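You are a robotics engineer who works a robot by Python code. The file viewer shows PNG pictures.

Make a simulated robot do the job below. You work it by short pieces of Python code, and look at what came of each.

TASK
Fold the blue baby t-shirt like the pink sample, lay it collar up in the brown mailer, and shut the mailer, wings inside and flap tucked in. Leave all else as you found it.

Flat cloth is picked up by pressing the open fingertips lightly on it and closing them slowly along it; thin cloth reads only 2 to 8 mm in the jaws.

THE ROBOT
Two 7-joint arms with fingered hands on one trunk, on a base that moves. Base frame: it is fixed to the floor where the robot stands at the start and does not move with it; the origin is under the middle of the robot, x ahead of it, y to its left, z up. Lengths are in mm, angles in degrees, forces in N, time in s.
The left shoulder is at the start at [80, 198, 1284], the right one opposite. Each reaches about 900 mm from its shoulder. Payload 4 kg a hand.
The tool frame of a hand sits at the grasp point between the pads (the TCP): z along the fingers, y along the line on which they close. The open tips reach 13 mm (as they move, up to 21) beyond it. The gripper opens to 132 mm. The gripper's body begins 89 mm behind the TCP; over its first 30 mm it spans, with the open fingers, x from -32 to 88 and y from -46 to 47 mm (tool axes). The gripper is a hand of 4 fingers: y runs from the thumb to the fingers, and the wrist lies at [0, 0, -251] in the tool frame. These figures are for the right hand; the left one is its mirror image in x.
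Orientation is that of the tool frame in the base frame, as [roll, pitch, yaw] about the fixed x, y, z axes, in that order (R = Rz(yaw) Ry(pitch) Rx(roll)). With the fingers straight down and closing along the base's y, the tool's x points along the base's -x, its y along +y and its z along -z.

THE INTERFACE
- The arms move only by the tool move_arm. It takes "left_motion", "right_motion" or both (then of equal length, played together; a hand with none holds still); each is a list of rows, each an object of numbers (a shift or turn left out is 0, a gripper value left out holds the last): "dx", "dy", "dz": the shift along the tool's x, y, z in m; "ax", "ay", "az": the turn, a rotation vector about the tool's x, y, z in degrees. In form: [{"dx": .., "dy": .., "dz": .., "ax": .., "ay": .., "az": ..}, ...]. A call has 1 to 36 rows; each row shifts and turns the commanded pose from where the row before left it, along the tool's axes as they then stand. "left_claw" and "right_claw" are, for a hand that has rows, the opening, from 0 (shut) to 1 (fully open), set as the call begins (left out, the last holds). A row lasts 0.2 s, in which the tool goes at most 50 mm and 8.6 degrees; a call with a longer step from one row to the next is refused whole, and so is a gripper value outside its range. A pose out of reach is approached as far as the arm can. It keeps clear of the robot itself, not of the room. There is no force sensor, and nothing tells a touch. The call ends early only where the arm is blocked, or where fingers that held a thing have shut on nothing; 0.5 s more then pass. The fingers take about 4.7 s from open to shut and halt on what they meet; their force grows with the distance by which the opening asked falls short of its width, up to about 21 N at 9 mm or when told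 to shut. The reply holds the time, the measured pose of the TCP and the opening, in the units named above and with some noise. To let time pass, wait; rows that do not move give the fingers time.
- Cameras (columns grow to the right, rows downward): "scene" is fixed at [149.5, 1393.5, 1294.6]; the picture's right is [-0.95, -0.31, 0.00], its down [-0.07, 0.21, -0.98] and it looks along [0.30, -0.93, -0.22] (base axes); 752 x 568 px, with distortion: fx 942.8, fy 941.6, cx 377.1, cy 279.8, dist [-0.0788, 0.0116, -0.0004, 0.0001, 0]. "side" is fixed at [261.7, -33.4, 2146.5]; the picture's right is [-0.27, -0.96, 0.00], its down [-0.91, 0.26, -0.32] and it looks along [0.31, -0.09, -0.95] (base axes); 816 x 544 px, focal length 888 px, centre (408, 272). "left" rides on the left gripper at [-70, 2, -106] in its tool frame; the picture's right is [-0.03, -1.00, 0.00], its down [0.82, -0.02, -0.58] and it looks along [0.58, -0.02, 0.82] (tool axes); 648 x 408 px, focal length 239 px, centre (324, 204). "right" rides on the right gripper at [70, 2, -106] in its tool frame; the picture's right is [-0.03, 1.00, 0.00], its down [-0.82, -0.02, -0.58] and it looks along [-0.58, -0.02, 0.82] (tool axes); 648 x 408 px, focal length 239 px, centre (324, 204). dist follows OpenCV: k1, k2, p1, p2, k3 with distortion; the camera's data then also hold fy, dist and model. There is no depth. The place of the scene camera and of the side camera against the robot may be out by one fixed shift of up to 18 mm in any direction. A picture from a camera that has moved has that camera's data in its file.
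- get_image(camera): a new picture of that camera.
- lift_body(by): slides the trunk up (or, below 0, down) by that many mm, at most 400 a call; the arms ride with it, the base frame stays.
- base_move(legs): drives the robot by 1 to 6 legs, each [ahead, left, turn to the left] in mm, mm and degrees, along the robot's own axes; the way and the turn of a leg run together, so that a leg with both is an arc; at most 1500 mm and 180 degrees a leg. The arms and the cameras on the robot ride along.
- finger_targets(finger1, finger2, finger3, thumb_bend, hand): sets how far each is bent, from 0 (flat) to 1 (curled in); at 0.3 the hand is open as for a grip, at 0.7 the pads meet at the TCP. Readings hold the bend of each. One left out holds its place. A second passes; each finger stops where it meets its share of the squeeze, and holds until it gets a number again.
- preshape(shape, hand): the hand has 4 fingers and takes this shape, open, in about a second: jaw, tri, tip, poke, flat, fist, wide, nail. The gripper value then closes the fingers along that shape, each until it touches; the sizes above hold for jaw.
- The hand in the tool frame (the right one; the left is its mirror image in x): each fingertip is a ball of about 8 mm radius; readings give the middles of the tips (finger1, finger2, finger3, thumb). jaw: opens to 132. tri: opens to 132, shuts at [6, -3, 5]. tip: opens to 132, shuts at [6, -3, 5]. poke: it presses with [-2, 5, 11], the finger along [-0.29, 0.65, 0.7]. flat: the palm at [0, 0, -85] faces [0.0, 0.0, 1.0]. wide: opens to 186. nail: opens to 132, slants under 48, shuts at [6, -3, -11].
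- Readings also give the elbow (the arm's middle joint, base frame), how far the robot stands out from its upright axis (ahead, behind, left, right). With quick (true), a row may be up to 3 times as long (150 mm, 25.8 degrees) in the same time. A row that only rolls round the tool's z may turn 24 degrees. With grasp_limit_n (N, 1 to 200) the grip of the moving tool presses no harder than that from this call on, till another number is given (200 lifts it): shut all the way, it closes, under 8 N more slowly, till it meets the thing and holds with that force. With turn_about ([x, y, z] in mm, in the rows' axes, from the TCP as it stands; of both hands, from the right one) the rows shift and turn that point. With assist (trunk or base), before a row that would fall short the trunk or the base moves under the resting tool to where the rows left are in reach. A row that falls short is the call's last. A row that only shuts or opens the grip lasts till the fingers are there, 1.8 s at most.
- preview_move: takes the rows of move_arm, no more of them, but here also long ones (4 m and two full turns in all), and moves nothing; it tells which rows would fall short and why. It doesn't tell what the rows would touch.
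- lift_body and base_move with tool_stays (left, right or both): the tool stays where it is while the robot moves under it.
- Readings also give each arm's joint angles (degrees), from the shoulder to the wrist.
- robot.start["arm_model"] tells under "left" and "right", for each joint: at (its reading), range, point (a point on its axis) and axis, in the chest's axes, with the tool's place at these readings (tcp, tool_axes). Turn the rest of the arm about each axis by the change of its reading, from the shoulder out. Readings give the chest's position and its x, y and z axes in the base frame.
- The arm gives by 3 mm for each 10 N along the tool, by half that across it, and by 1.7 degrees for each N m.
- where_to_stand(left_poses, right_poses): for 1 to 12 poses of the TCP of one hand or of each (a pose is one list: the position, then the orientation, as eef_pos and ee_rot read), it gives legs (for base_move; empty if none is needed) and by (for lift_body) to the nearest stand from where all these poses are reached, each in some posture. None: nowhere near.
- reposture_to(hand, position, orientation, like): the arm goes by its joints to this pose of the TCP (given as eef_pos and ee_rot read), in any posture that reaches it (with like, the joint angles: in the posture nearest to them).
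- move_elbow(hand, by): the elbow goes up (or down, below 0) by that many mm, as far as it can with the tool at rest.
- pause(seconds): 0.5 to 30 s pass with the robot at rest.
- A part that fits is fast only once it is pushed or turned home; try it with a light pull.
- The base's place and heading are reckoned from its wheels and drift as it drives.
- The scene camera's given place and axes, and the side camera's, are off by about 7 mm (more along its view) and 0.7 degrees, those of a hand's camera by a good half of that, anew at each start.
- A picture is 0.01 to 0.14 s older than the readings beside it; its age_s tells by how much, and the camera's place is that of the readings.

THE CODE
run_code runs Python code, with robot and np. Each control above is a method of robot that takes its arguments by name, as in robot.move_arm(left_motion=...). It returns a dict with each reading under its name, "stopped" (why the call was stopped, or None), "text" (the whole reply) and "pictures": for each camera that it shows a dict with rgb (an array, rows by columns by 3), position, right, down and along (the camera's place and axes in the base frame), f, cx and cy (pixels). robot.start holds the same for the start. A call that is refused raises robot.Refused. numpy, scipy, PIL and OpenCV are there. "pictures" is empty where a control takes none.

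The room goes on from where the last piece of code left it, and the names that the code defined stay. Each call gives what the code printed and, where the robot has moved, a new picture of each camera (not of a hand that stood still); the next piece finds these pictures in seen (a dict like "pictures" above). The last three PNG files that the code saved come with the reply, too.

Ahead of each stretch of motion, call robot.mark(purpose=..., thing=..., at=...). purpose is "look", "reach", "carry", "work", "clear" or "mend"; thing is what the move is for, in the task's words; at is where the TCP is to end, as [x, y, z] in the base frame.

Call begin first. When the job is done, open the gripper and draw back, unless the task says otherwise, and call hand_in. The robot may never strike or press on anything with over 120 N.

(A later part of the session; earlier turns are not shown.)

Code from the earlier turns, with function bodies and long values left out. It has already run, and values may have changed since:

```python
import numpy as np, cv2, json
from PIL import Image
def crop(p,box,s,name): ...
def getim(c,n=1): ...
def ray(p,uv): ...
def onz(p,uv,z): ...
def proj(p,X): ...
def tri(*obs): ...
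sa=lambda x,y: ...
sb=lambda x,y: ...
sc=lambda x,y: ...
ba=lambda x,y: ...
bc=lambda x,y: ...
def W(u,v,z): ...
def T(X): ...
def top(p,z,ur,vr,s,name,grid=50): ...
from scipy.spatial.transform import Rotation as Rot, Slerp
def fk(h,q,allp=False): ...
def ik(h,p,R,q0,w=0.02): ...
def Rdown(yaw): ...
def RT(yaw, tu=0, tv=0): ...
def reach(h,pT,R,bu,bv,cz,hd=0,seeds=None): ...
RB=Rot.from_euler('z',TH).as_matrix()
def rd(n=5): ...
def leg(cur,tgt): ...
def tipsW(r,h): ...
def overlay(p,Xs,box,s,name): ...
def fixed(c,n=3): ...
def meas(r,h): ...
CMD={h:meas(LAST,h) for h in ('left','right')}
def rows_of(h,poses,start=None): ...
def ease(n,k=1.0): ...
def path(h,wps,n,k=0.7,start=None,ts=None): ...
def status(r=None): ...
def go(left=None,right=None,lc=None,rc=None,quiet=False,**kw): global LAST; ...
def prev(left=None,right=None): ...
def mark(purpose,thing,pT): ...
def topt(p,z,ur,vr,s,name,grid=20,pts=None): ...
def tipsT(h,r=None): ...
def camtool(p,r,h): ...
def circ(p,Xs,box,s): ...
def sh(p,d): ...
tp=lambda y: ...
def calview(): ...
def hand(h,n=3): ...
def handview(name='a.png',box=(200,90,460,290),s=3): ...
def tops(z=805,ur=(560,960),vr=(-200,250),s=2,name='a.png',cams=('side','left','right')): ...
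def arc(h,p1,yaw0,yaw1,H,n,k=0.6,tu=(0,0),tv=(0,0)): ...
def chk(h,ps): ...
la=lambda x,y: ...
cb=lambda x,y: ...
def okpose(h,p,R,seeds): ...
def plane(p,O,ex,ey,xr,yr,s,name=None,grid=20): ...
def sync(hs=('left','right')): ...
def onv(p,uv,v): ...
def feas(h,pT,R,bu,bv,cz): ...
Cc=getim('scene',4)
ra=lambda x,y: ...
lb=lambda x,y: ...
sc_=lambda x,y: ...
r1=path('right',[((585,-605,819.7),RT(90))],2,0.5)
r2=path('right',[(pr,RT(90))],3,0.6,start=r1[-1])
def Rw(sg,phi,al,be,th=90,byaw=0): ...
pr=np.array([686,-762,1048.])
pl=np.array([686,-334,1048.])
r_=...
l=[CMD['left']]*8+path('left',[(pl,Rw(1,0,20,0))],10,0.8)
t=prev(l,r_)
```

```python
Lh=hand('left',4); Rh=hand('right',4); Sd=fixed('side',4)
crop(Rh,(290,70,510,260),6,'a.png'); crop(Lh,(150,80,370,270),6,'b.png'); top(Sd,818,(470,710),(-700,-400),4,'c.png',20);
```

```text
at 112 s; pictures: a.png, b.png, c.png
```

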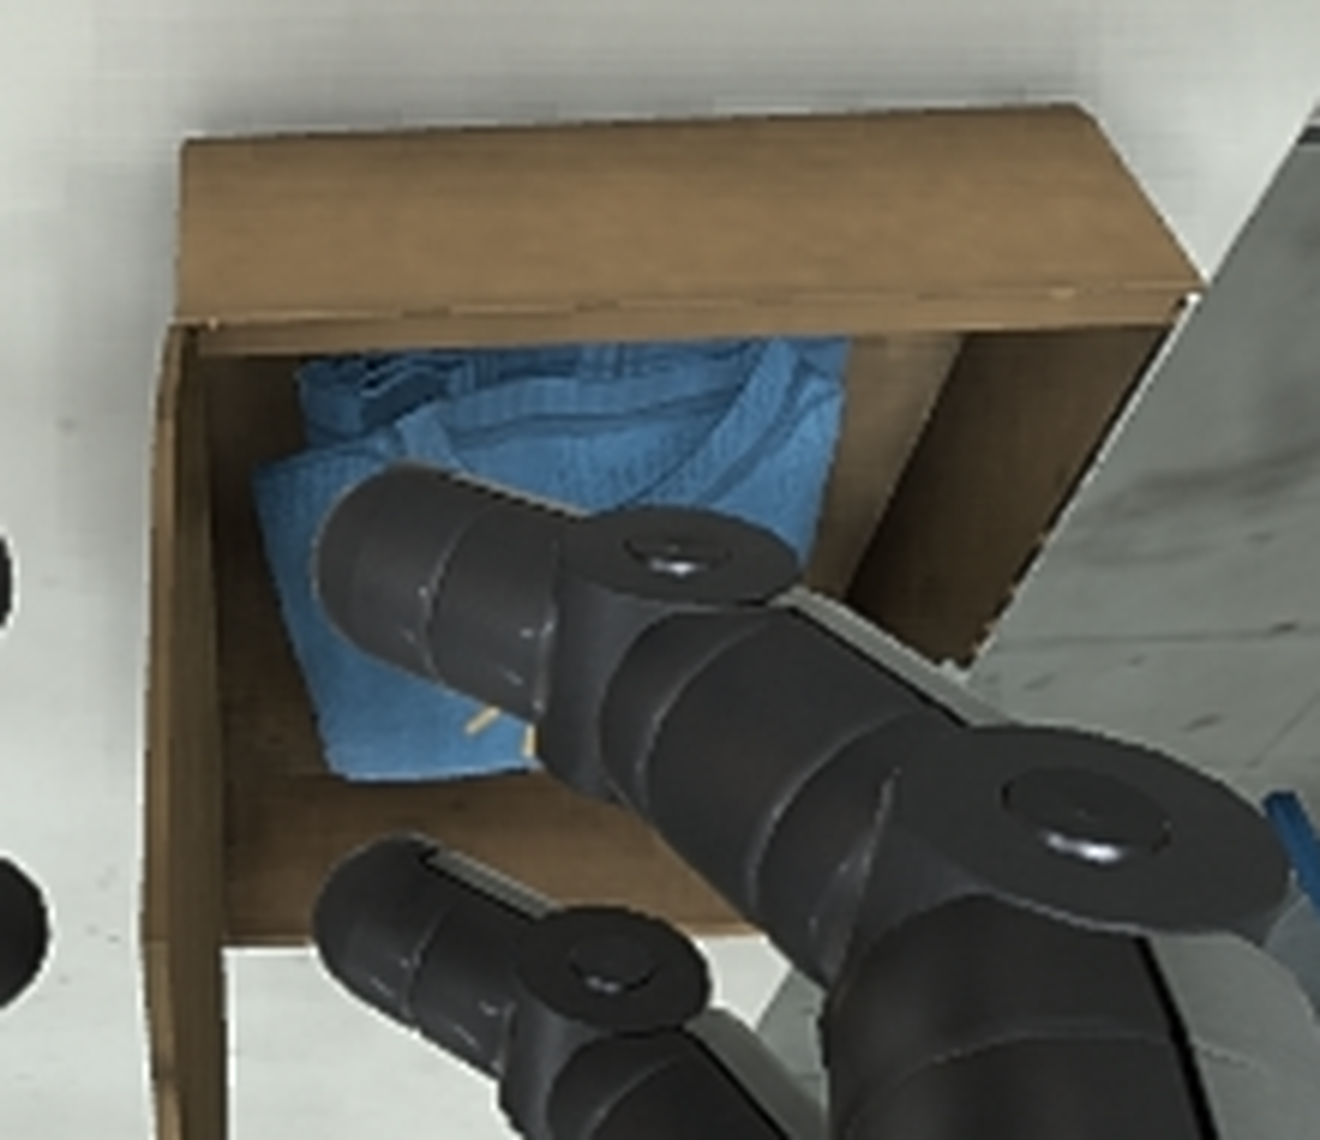

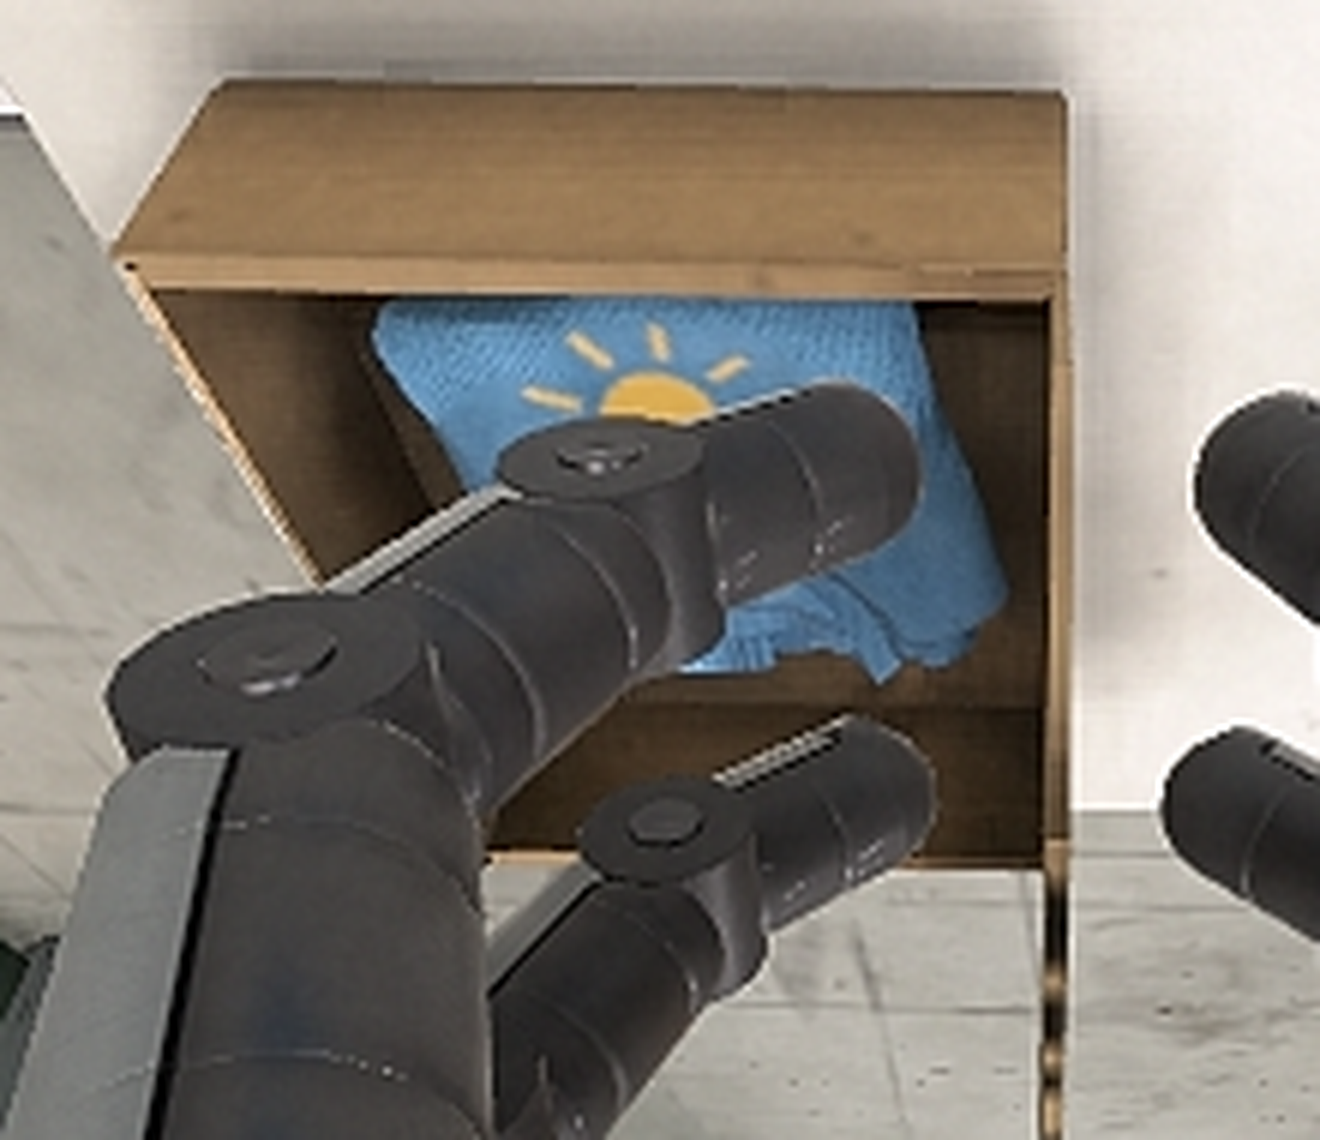

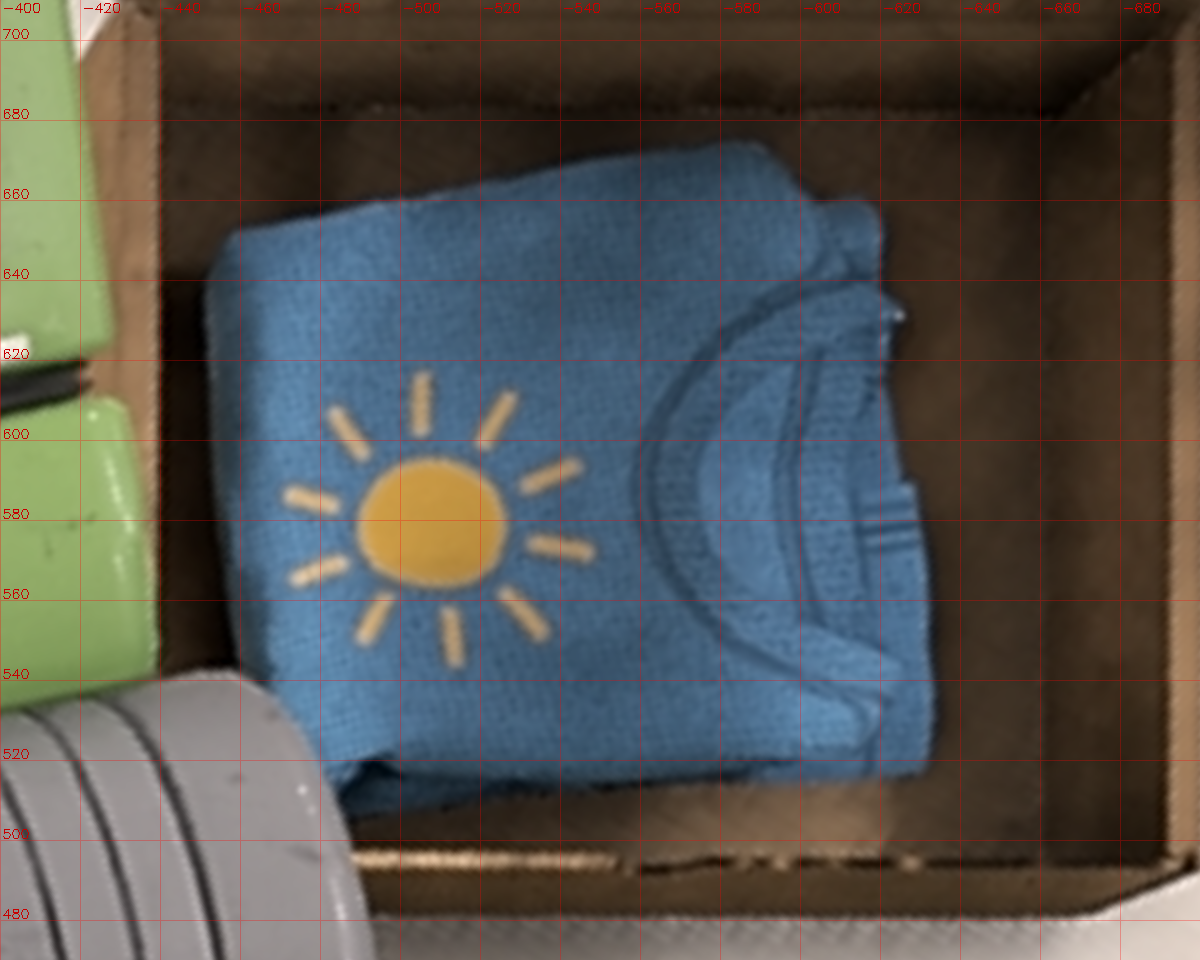

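```python
ra=lambda x,y:(290+x/6,70+y/6); lb=lambda x,y:(150+x/6,80+y/6)
for nm,p,uv,z in [('R: BR bottom',Rh,ra(184,141),801.5),('R: FR bottom',Rh,ra(1078,103),801.5),('R: FR top outer',Rh,ra(1203,286),869),('R: FR inner',Rh,ra(1165,325),869),('R: BR inner',Rh,ra(205,355),869),('R: BR outer',Rh,ra(178,322),869),('R: BL top',Rh,ra(225,947),869),
 ('L: FL bottom',Lh,lb(224,80),801.5),('L: BL bottom',Lh,lb(1066,93),801.5),('L: FL top outer',Lh,lb(111,252),869),('L: FL inner',Lh,lb(152,290),869),('L: BL inner',Lh,lb(1050,300),869),('L: BL outer',Lh,lb(1066,266),869)]:
    print(nm,T(onz(p,uv,z)))
print('wing edge R',onv(Rh,ra(168,1085),-724),onv(Rh,ra(155,800),-724),onv(Rh,ra(190,1135),-690))
print('wing edge L',onv(Lh,lb(1057,690),-371),onv(Lh,lb(1056,450),-371),onv(Lh,lb(1052,1100),-430))
crop(Rh,(290,230,370,408),6,'a.png')
```

```text
R: BR bottom [ 688.4 -676.9  801.5]
R: FR bottom [ 483.9 -680.   801.5]
R: FR top outer [ 482.5 -679.4  869. ]
R: FR inner [ 485.3 -670.2  869. ]
R: BR inner [ 684.2 -668.8  869. ]
R: BR outer [ 689.5 -677.1  869. ]
R: BL top [ 683.3 -415.6  869. ]
L: FL bottom [ 487.3 -423.8  801.5]
L: BL bottom [ 689.9 -421.4  801.5]
L: FL top outer [ 486.2 -422.8  869. ]
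L: FL inner [ 490.2 -432.4  869. ]
L: BL inner [ 686.6 -429.4  869. ]
L: BL outer [ 689.8 -420.5  869. ]
wing edge R [ 688.  -724.  1058.1] [ 689.8 -724.  1022.1] [ 686.8 -690.  1049.8]
wing edge L [ 686.7 -371.  1019.7] [ 686.5 -371.   976.9] [ 687.9 -430.  1050.6]
at 112 s; pictures: a.png
```

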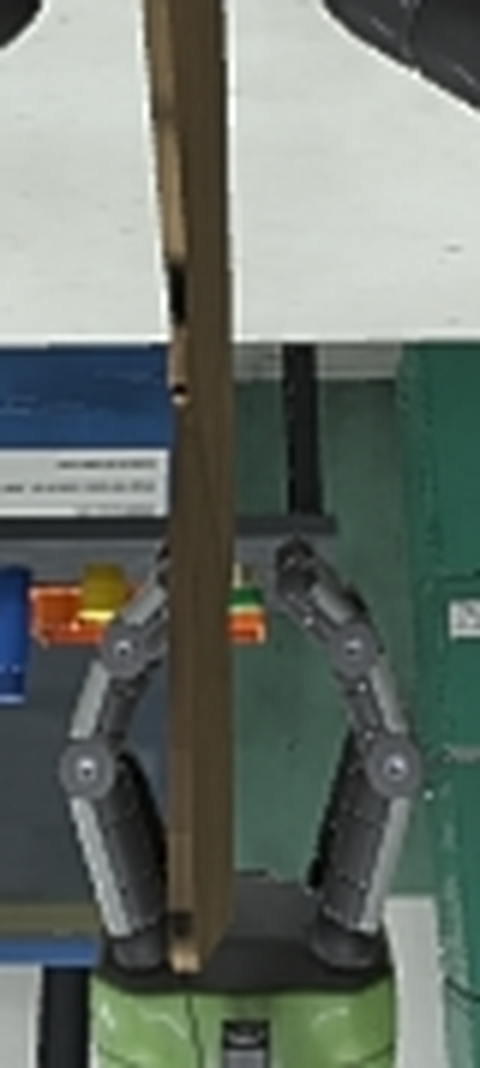

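```python
HU,HZ,VC,HW=687.3,868.,-550.,117.
def wingpose(sg,phi,lead,al,be,w,s,th=90,off=0):
    f=np.radians(phi); ew=np.array([-np.sin(f),sg*np.cos(f),0]); eo=np.array([np.cos(f),sg*np.sin(f),0])
    loc=np.array([0,sg*HW,s])+w*ew+off*eo
    p=np.array([HU,VC,HZ])+Rot.from_euler('y',th-90,degrees=True).as_matrix()@loc
    return p,Rw(sg,phi+lead,al,be,th)
l0=path('left',[wingpose(1,0,0,20,0,35,171)],5,0.9); r0=path('right',[wingpose(-1,0,0,20,0,35,171)],5,0.9)
def foldrows(sg,n=20,phi1=106):
    out=[]
    for t in ease(n,0.4):
        out.append(wingpose(sg,phi1*t,10*min(1,t*5),20,20*t,35+2*t,171,off=1.7*t))
    return out
l1,r1=foldrows(1),foldrows(-1)
chk('left',l0+l1); t=prev(l0+l1,r0+r1)
if 'every row is in reach' in t:
    mark('reach','mailer wings',r0[-1][0])
    go(l0,r0,quiet=True)
    mark('work','mailer wings',r1[-1][0])
    go([l0[-1]]*2+l1[:9],[r0[-1]]*2+r1[:9],9/132,9/132);
    crop(getim('side',3),(400,30,680,340),4,'a.png')
```

```text
left 25 max step 18.5 max turn 7.1
preview: every row is in reach
left fingertips at the last pose, as now bent (base frame): [[734.0, -306.0, 1035.0], [760.0, -284.0, 1048.0], [740.0, -252.0, 1035.0], [714.0, -274.0, 1022.0]]
right fingertips at the last pose, as now bent (base frame): [[772.0, -467.0, 1035.0], [805.0, -474.0, 1048.0], [801.0, -512.0, 1035.0], [768.0, -505.0, 1022.0]]
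NOTE ["left joints allow a turn about the tool's z of: [70.0, -310.0]", "right joints allow a turn about the tool's z of: [230.0, -130.0]"]
NOTE ["left joints allow a turn about the tool's z of: [100.0, -260.0]", "right joints allow a turn about the tool's z of: [160.0, -190.0]"]
left at [ 661.2 -406.2 1039.7] err [-0.5  1.6  0.7] rot err [ 0.1  0.1 -0.2] gap 9.6 bend [0.67, 0.67, 0.67, 0.67] q [4.4, -9.4, 76.4, 40.8, 60.1, -119.8, -84.8]
   tips [[-18.0, 13.0, 5.0], [18.8, 13.5, 5.8], [18.0, -13.2, 4.6], [-19.4, -12.6, 4.6]]
right at [ 660.7 -692.3 1038.8] err [-1.1 -0.1 -0.2] rot err [-0.2  0.2  0.1] gap 9.2 bend [0.67, 0.67, 0.67, 0.67] q [1.8, -1.1, 52.9, 64.8, 150.9, 131.7, 12.1]
   tips [[18.0, 13.5, 6.0], [-17.7, 13.1, 4.5], [-17.8, -11.5, 6.0], [17.4, -12.5, 4.6]]
stopped: None clock 116.8 chest [  91.6 -560.8 1412.7]
at 117 s; pictures: scene, right, left, side, a.png
```

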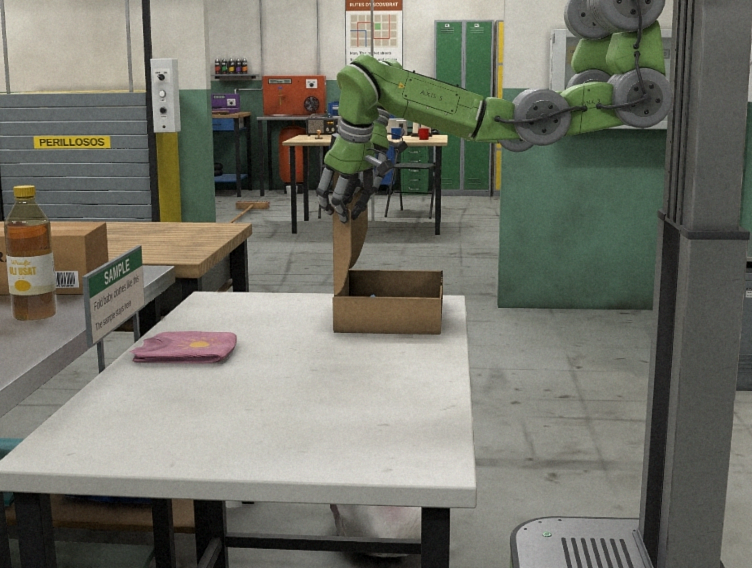

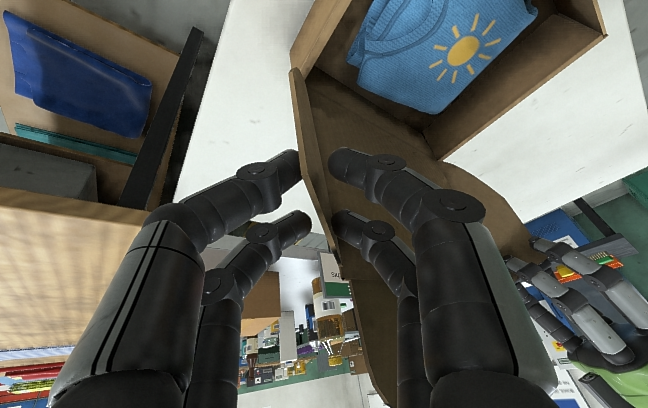

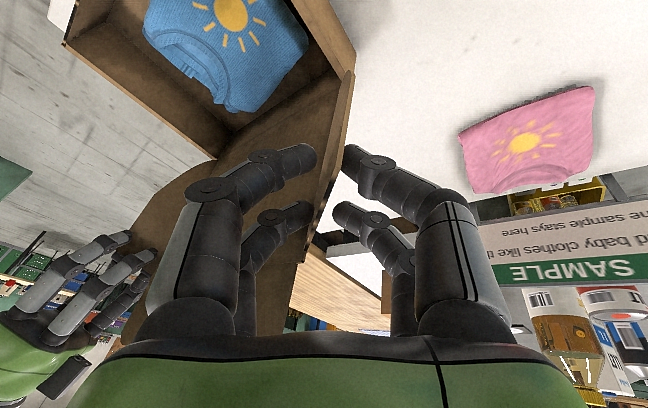

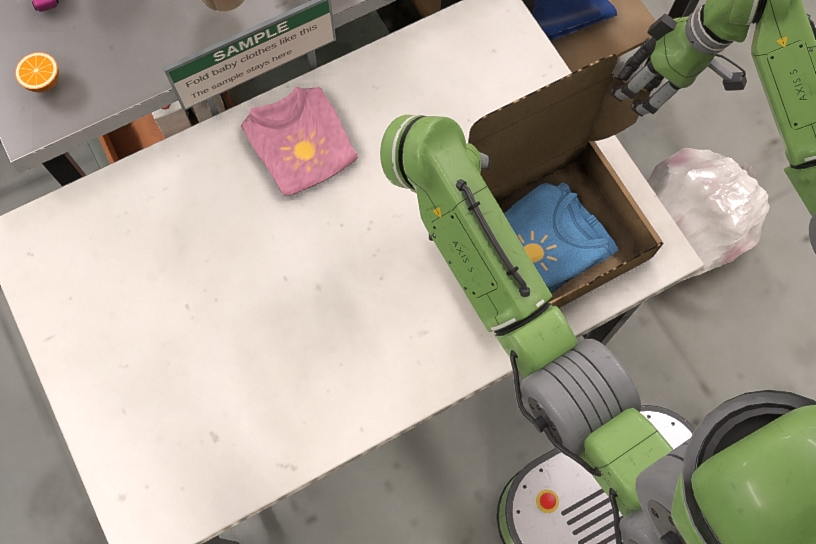

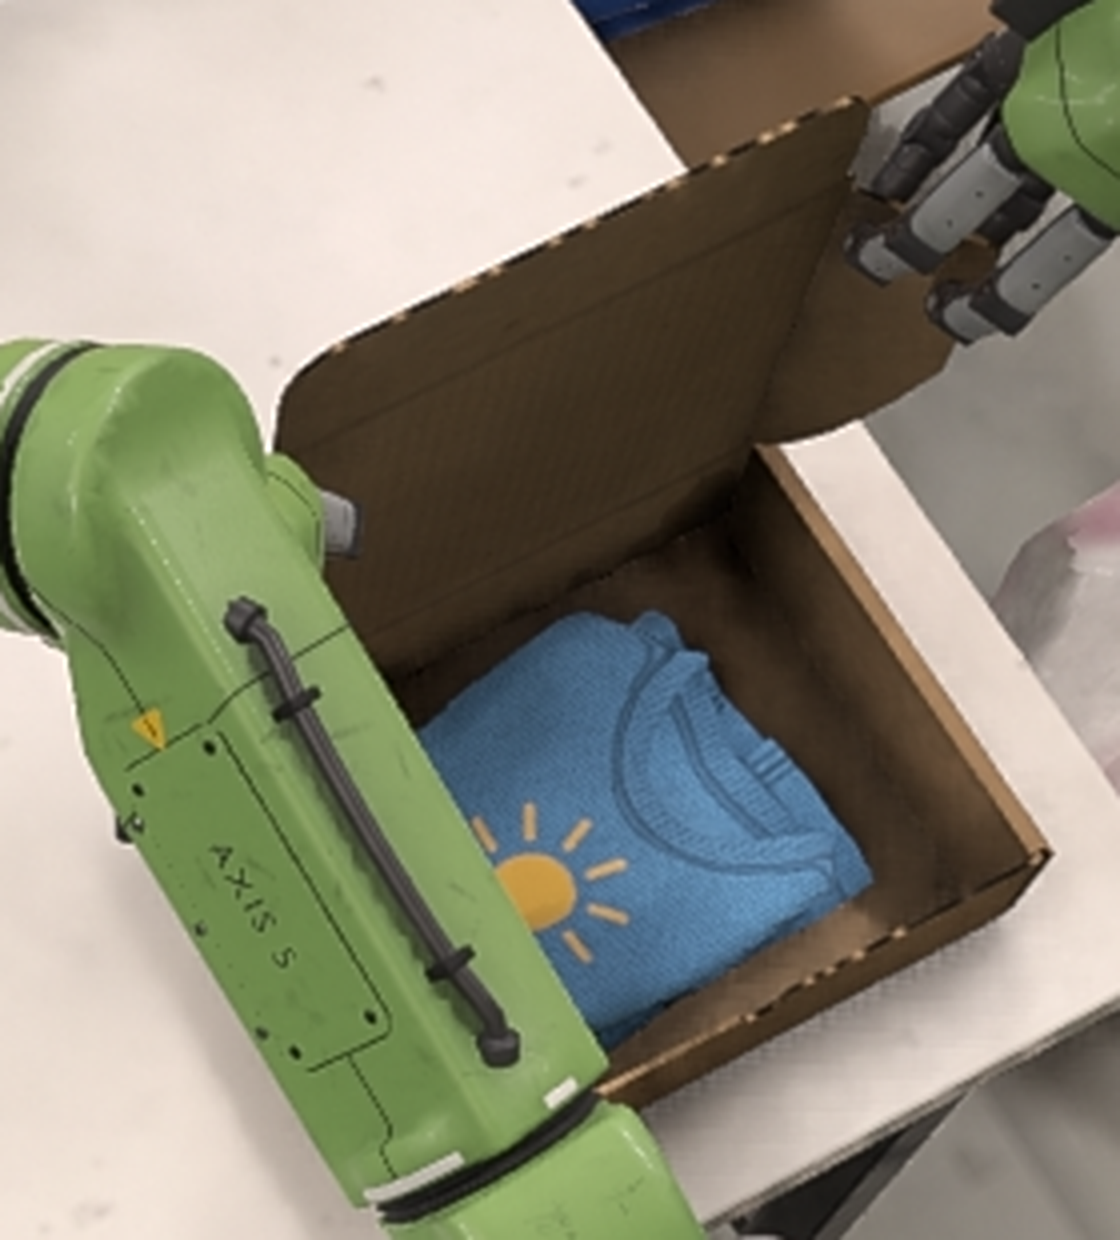

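```python
def boxlines(b):
    """b: dict u (hinge), v (centre), yaw, th, pl, pr, pf -> list of polylines in the table frame"""
    Rz=Rot.from_euler('z',b['yaw'],degrees=True).as_matrix(); O=np.array([b['u'],b['v'],0]); Ls=[]
    F,B,Wo,Wi=-202.5,1.5,128.5,119.5
    for z in (801.5,869): Ls.append([(F,Wo,z),(B,Wo,z),(B,-Wo,z),(F,-Wo,z),(F,Wo,z)])
    Ls.append([(F+3,Wi,869),(B-3,Wi,869)]); Ls.append([(F+3,-Wi,869),(B-3,-Wi,869)])
    for x in (F,B):
        for y in (Wo,-Wo): Ls.append([(x,y,801.5),(x,y,869)])
    Ry=Rot.from_euler('y',b['th']-90,degrees=True).as_matrix(); H=np.array([0,0,HZ]); lid=lambda P:[H+Ry@np.array(p,float) for p in P]
    Ls.append(lid([(0,HW,0),(0,HW,LL),(0,-HW,LL),(0,-HW,0)]))
    for sg,ph in((1,b['pl']),(-1,b['pr'])):
        f=np.radians(ph); Ls.append(lid([(-w*np.sin(f),sg*(HW+w*np.cos(f)),s) for w,s in[(0,3),(14,7),(30,23),(46,55),(58,92),(58,174),(0,194)]]))
    f=np.radians(b['pf']); Ls.append(lid([(-w*np.sin(f),y,LL+w*np.cos(f)) for w,y in[(0,115),(45,115),(56,109),(61,97),(61,-97),(56,-109),(45,-115),(0,-115)]]))
    return [np.array(L,float)@Rz.T+O for L in Ls]
LL=198.
def drawbox(p,b,box=None,s=2,gam=0.75):
    box=box or (0,0,p['rgb'].shape[1],p['rgb'].shape[0])
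    im=Image.fromarray(p['rgb']).crop(box); im=np.array(im.resize((im.width*s,im.height*s),Image.LANCZOS)); im=(255*(im/255.)**gam).astype(np.uint8)
    for L in boxlines(b):
        for a,c in zip(L[:-1],L[1:]):
            X=np.linspace(a,c,12)@RB.T; ok=(X-p['position'])@p['along']>15
            if ok.sum()>1:
                q=(proj(p,X[ok])-box[:2])*s; cv2.polylines(im,[np.round(q*16).astype(np.int32)],False,(255,0,0),1,cv2.LINE_AA,4)
    return im
def grab():
    global Lh,Rh,Sd,Cc
    Lh=hand('left',3); Rh=hand('right',3); Sd=fixed('side',3); Cc=fixed('scene',3)
def showbox(b):
    Image.fromarray(np.vstack([drawbox(Lh,b),drawbox(Rh,b)])).save('a.png')
    Image.fromarray(np.hstack([drawbox(Sd,b,(400,30,700,360),3),drawbox(Cc,b,(315,145,465,343),5)])).save('b.png')
grab()
print('R cam',T(onz(Rh,(607.5,35),869)),T(onz(Rh,(441,159),869)),T(onz(Rh,(289,52),801.5)))
print('L cam',T(onz(Lh,(62,42),869)),T(onz(Lh,(357,55),801.5)))
print('side FR',T(onz(Sd,(400+1052/4,30+852/4),869)),'was',T(onz(Sd,ba(1042,838),869)),'BR',T(onz(Sd,(400+765/4,30+440/4),869)),'was',T(onz(Sd,ba(755,420),869)))
BX=dict(u=681.5,v=-551,yaw=0.6,th=90,pl=42,pr=42,pf=0); showbox(BX)
```

```text
R cam [ 475.1 -421.   869. ] [ 673.4 -423.6  869. ] [ 683.9 -678.7  801.5]
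L cam [ 484.  -672.6  869. ] [ 686.7 -421.6  801.5]
side FR [ 476.3 -677.6  869. ] was [ 482.9 -677.5  869. ] BR [ 678.1 -676.6  869. ] was [ 687.6 -678.   869. ]
at 117 s; pictures: a.png, b.png
```

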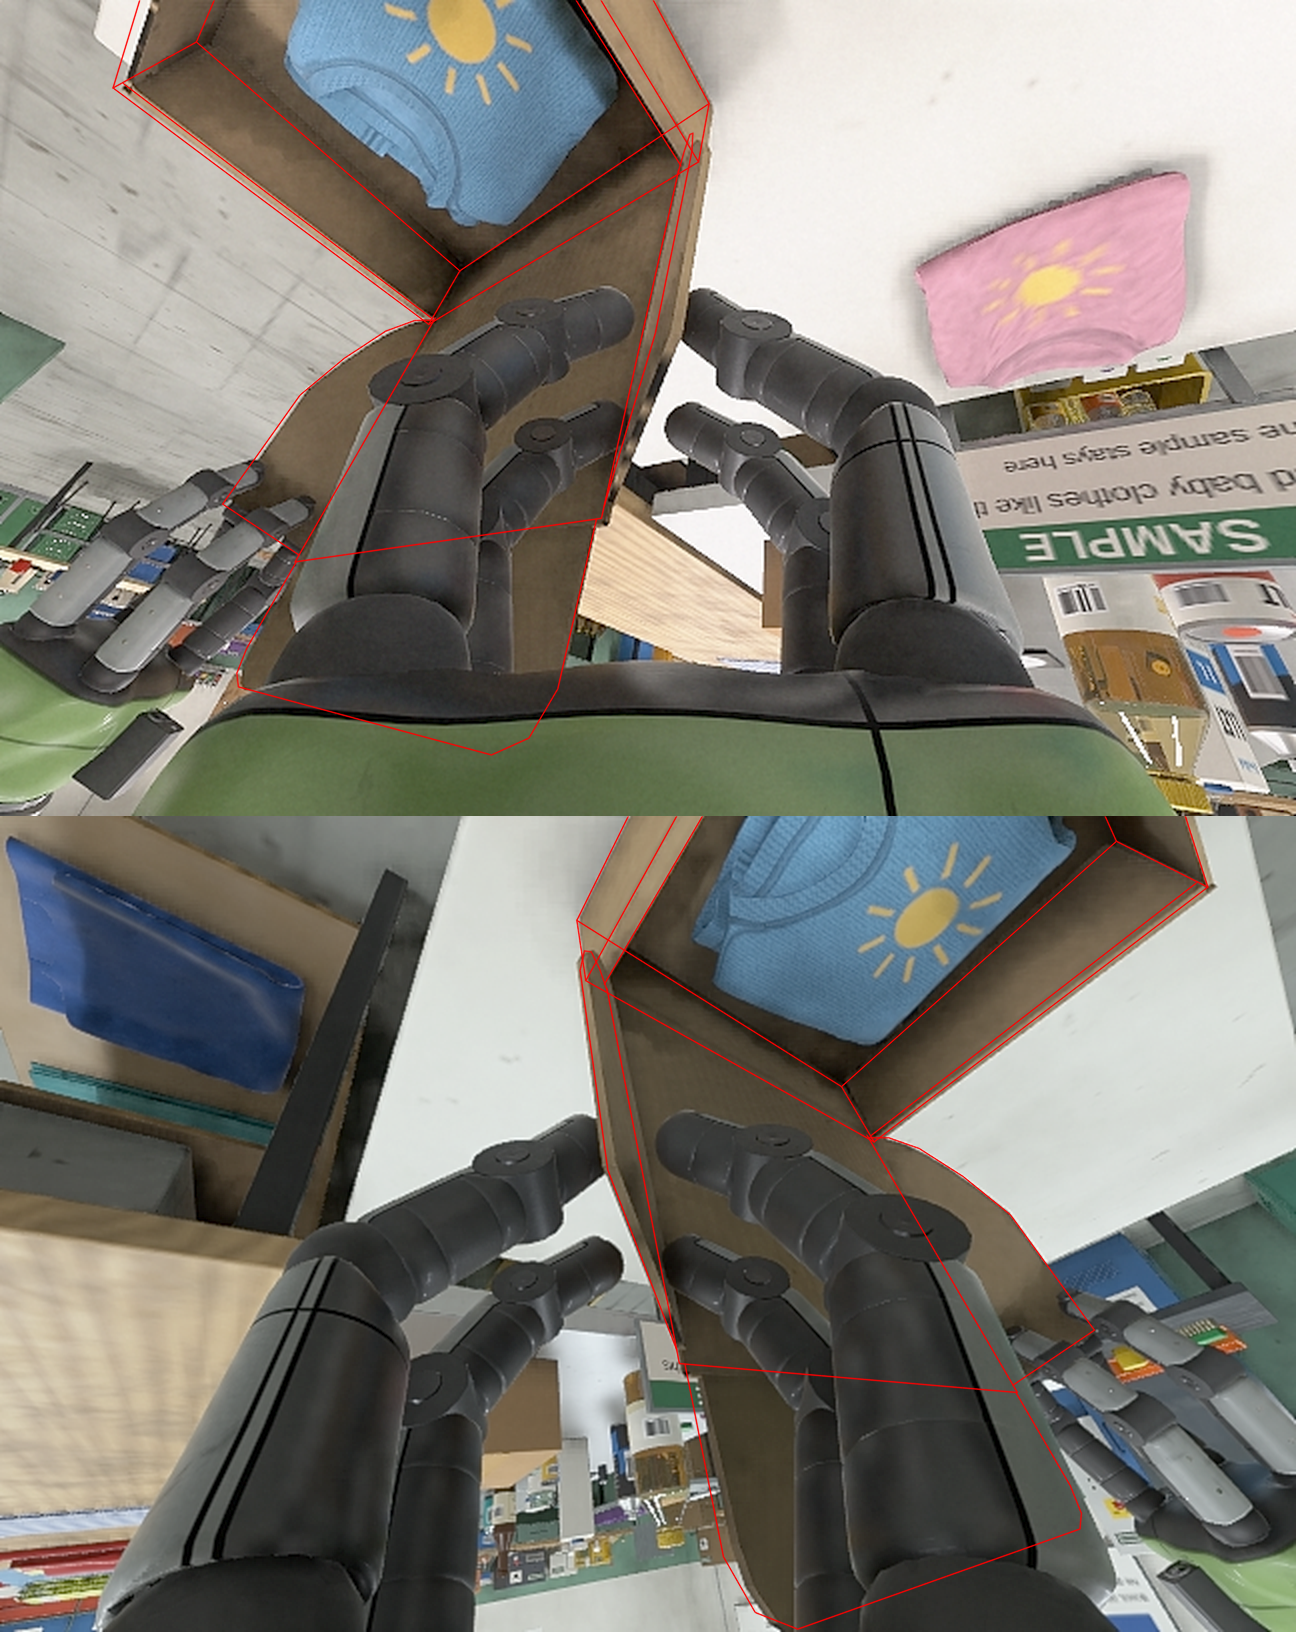

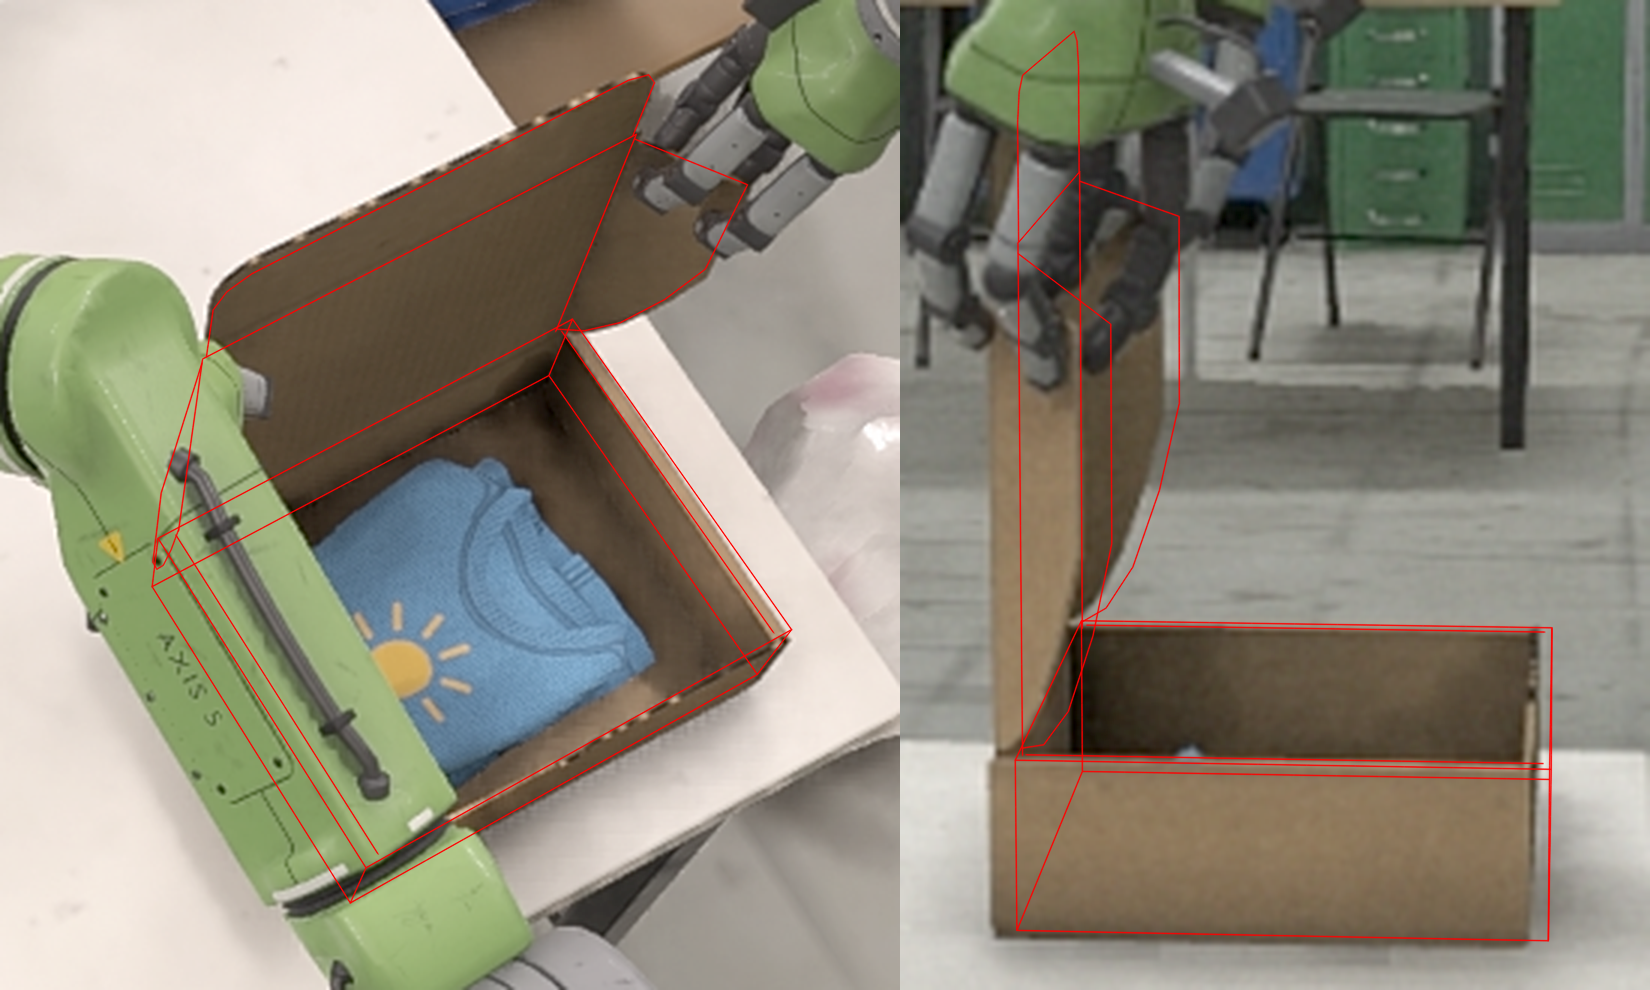

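```python
OFFS={'side':W(-1,-9,0),'scene':W(-9,-9,0)}
def fixed(c,n=3):
    p=getim(c,n); p['position']=np.array(p['position'])+OFFS[c]; return p
HU,VC,HW=681.8,-550.3,117.5
def stage(sg):
    h='left' if sg>0 else 'right'
    a=path(h,[wingpose(sg,45,0,20,10,32.5,171,off=0.9)],4,0.3)
    b=[wingpose(sg,45+(98-45)*t,0,20,10,32.5,171,off=0.9) for t in ease(10,0.6)]
    return a+b
l,r_=stage(1),stage(-1); chk('left',l); t=prev(l,r_)
if 'every row is in reach' in t:
    mark('work','mailer wings',r_[-1][0])
    go(l,r_,0,0,grasp_limit_n=15);
    grab(); BX=dict(u=HU,v=VC,yaw=0.3,th=90,pl=96,pr=96,pf=0); showbox(BX)
```

```text
left 14 max step 3.9 max turn 6.8
preview: every row is in reach
left fingertips at the last pose, as now bent (base frame): [[722.0, -293.0, 1031.0], [754.0, -282.0, 1042.0], [745.0, -256.0, 1039.0], [713.0, -269.0, 1026.0]]
right fingertips at the last pose, as now bent (base frame): [[767.0, -484.0, 1030.0], [800.0, -481.0, 1043.0], [804.0, -506.0, 1038.0], [770.0, -509.0, 1026.0]]
NOTE ["left joints allow a turn about the tool's z of: [140.0, -210.0]", "right joints allow a turn about the tool's z of: [110.0, -240.0]"]
left at [ 649.3 -433.  1038.9] err [-0.2  3.4 -0.1] rot err [ 0.2 -0.1  0.1] gap 5.9 bend [0.73, 0.7, 0.71, 0.67] q [-6.0, -25.0, 84.1, 51.2, 39.0, -107.3, -42.9]
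   tips [[-17.9, 3.3, 3.1], [18.2, 8.1, 3.6], [17.9, -5.9, 3.8], [-19.3, -10.7, 3.7]]
right at [ 649.1 -666.  1038.5] err [-0.4 -1.8 -0.5] rot err [-0.4 -0.  -0.2] gap 5.9 bend [0.73, 0.7, 0.72, 0.67] q [-9.0, -8.0, 49.5, 80.9, 139.6, 124.9, 63.1]
   tips [[17.8, 2.9, 2.9], [-18.4, 8.6, 3.7], [-18.1, -5.2, 4.0], [18.6, -10.8, 4.1]]
stopped: None clock 120.1 chest [  91.8 -561.1 1407.8]
at 120 s; pictures: scene, right, left, side, a.png, b.png
```

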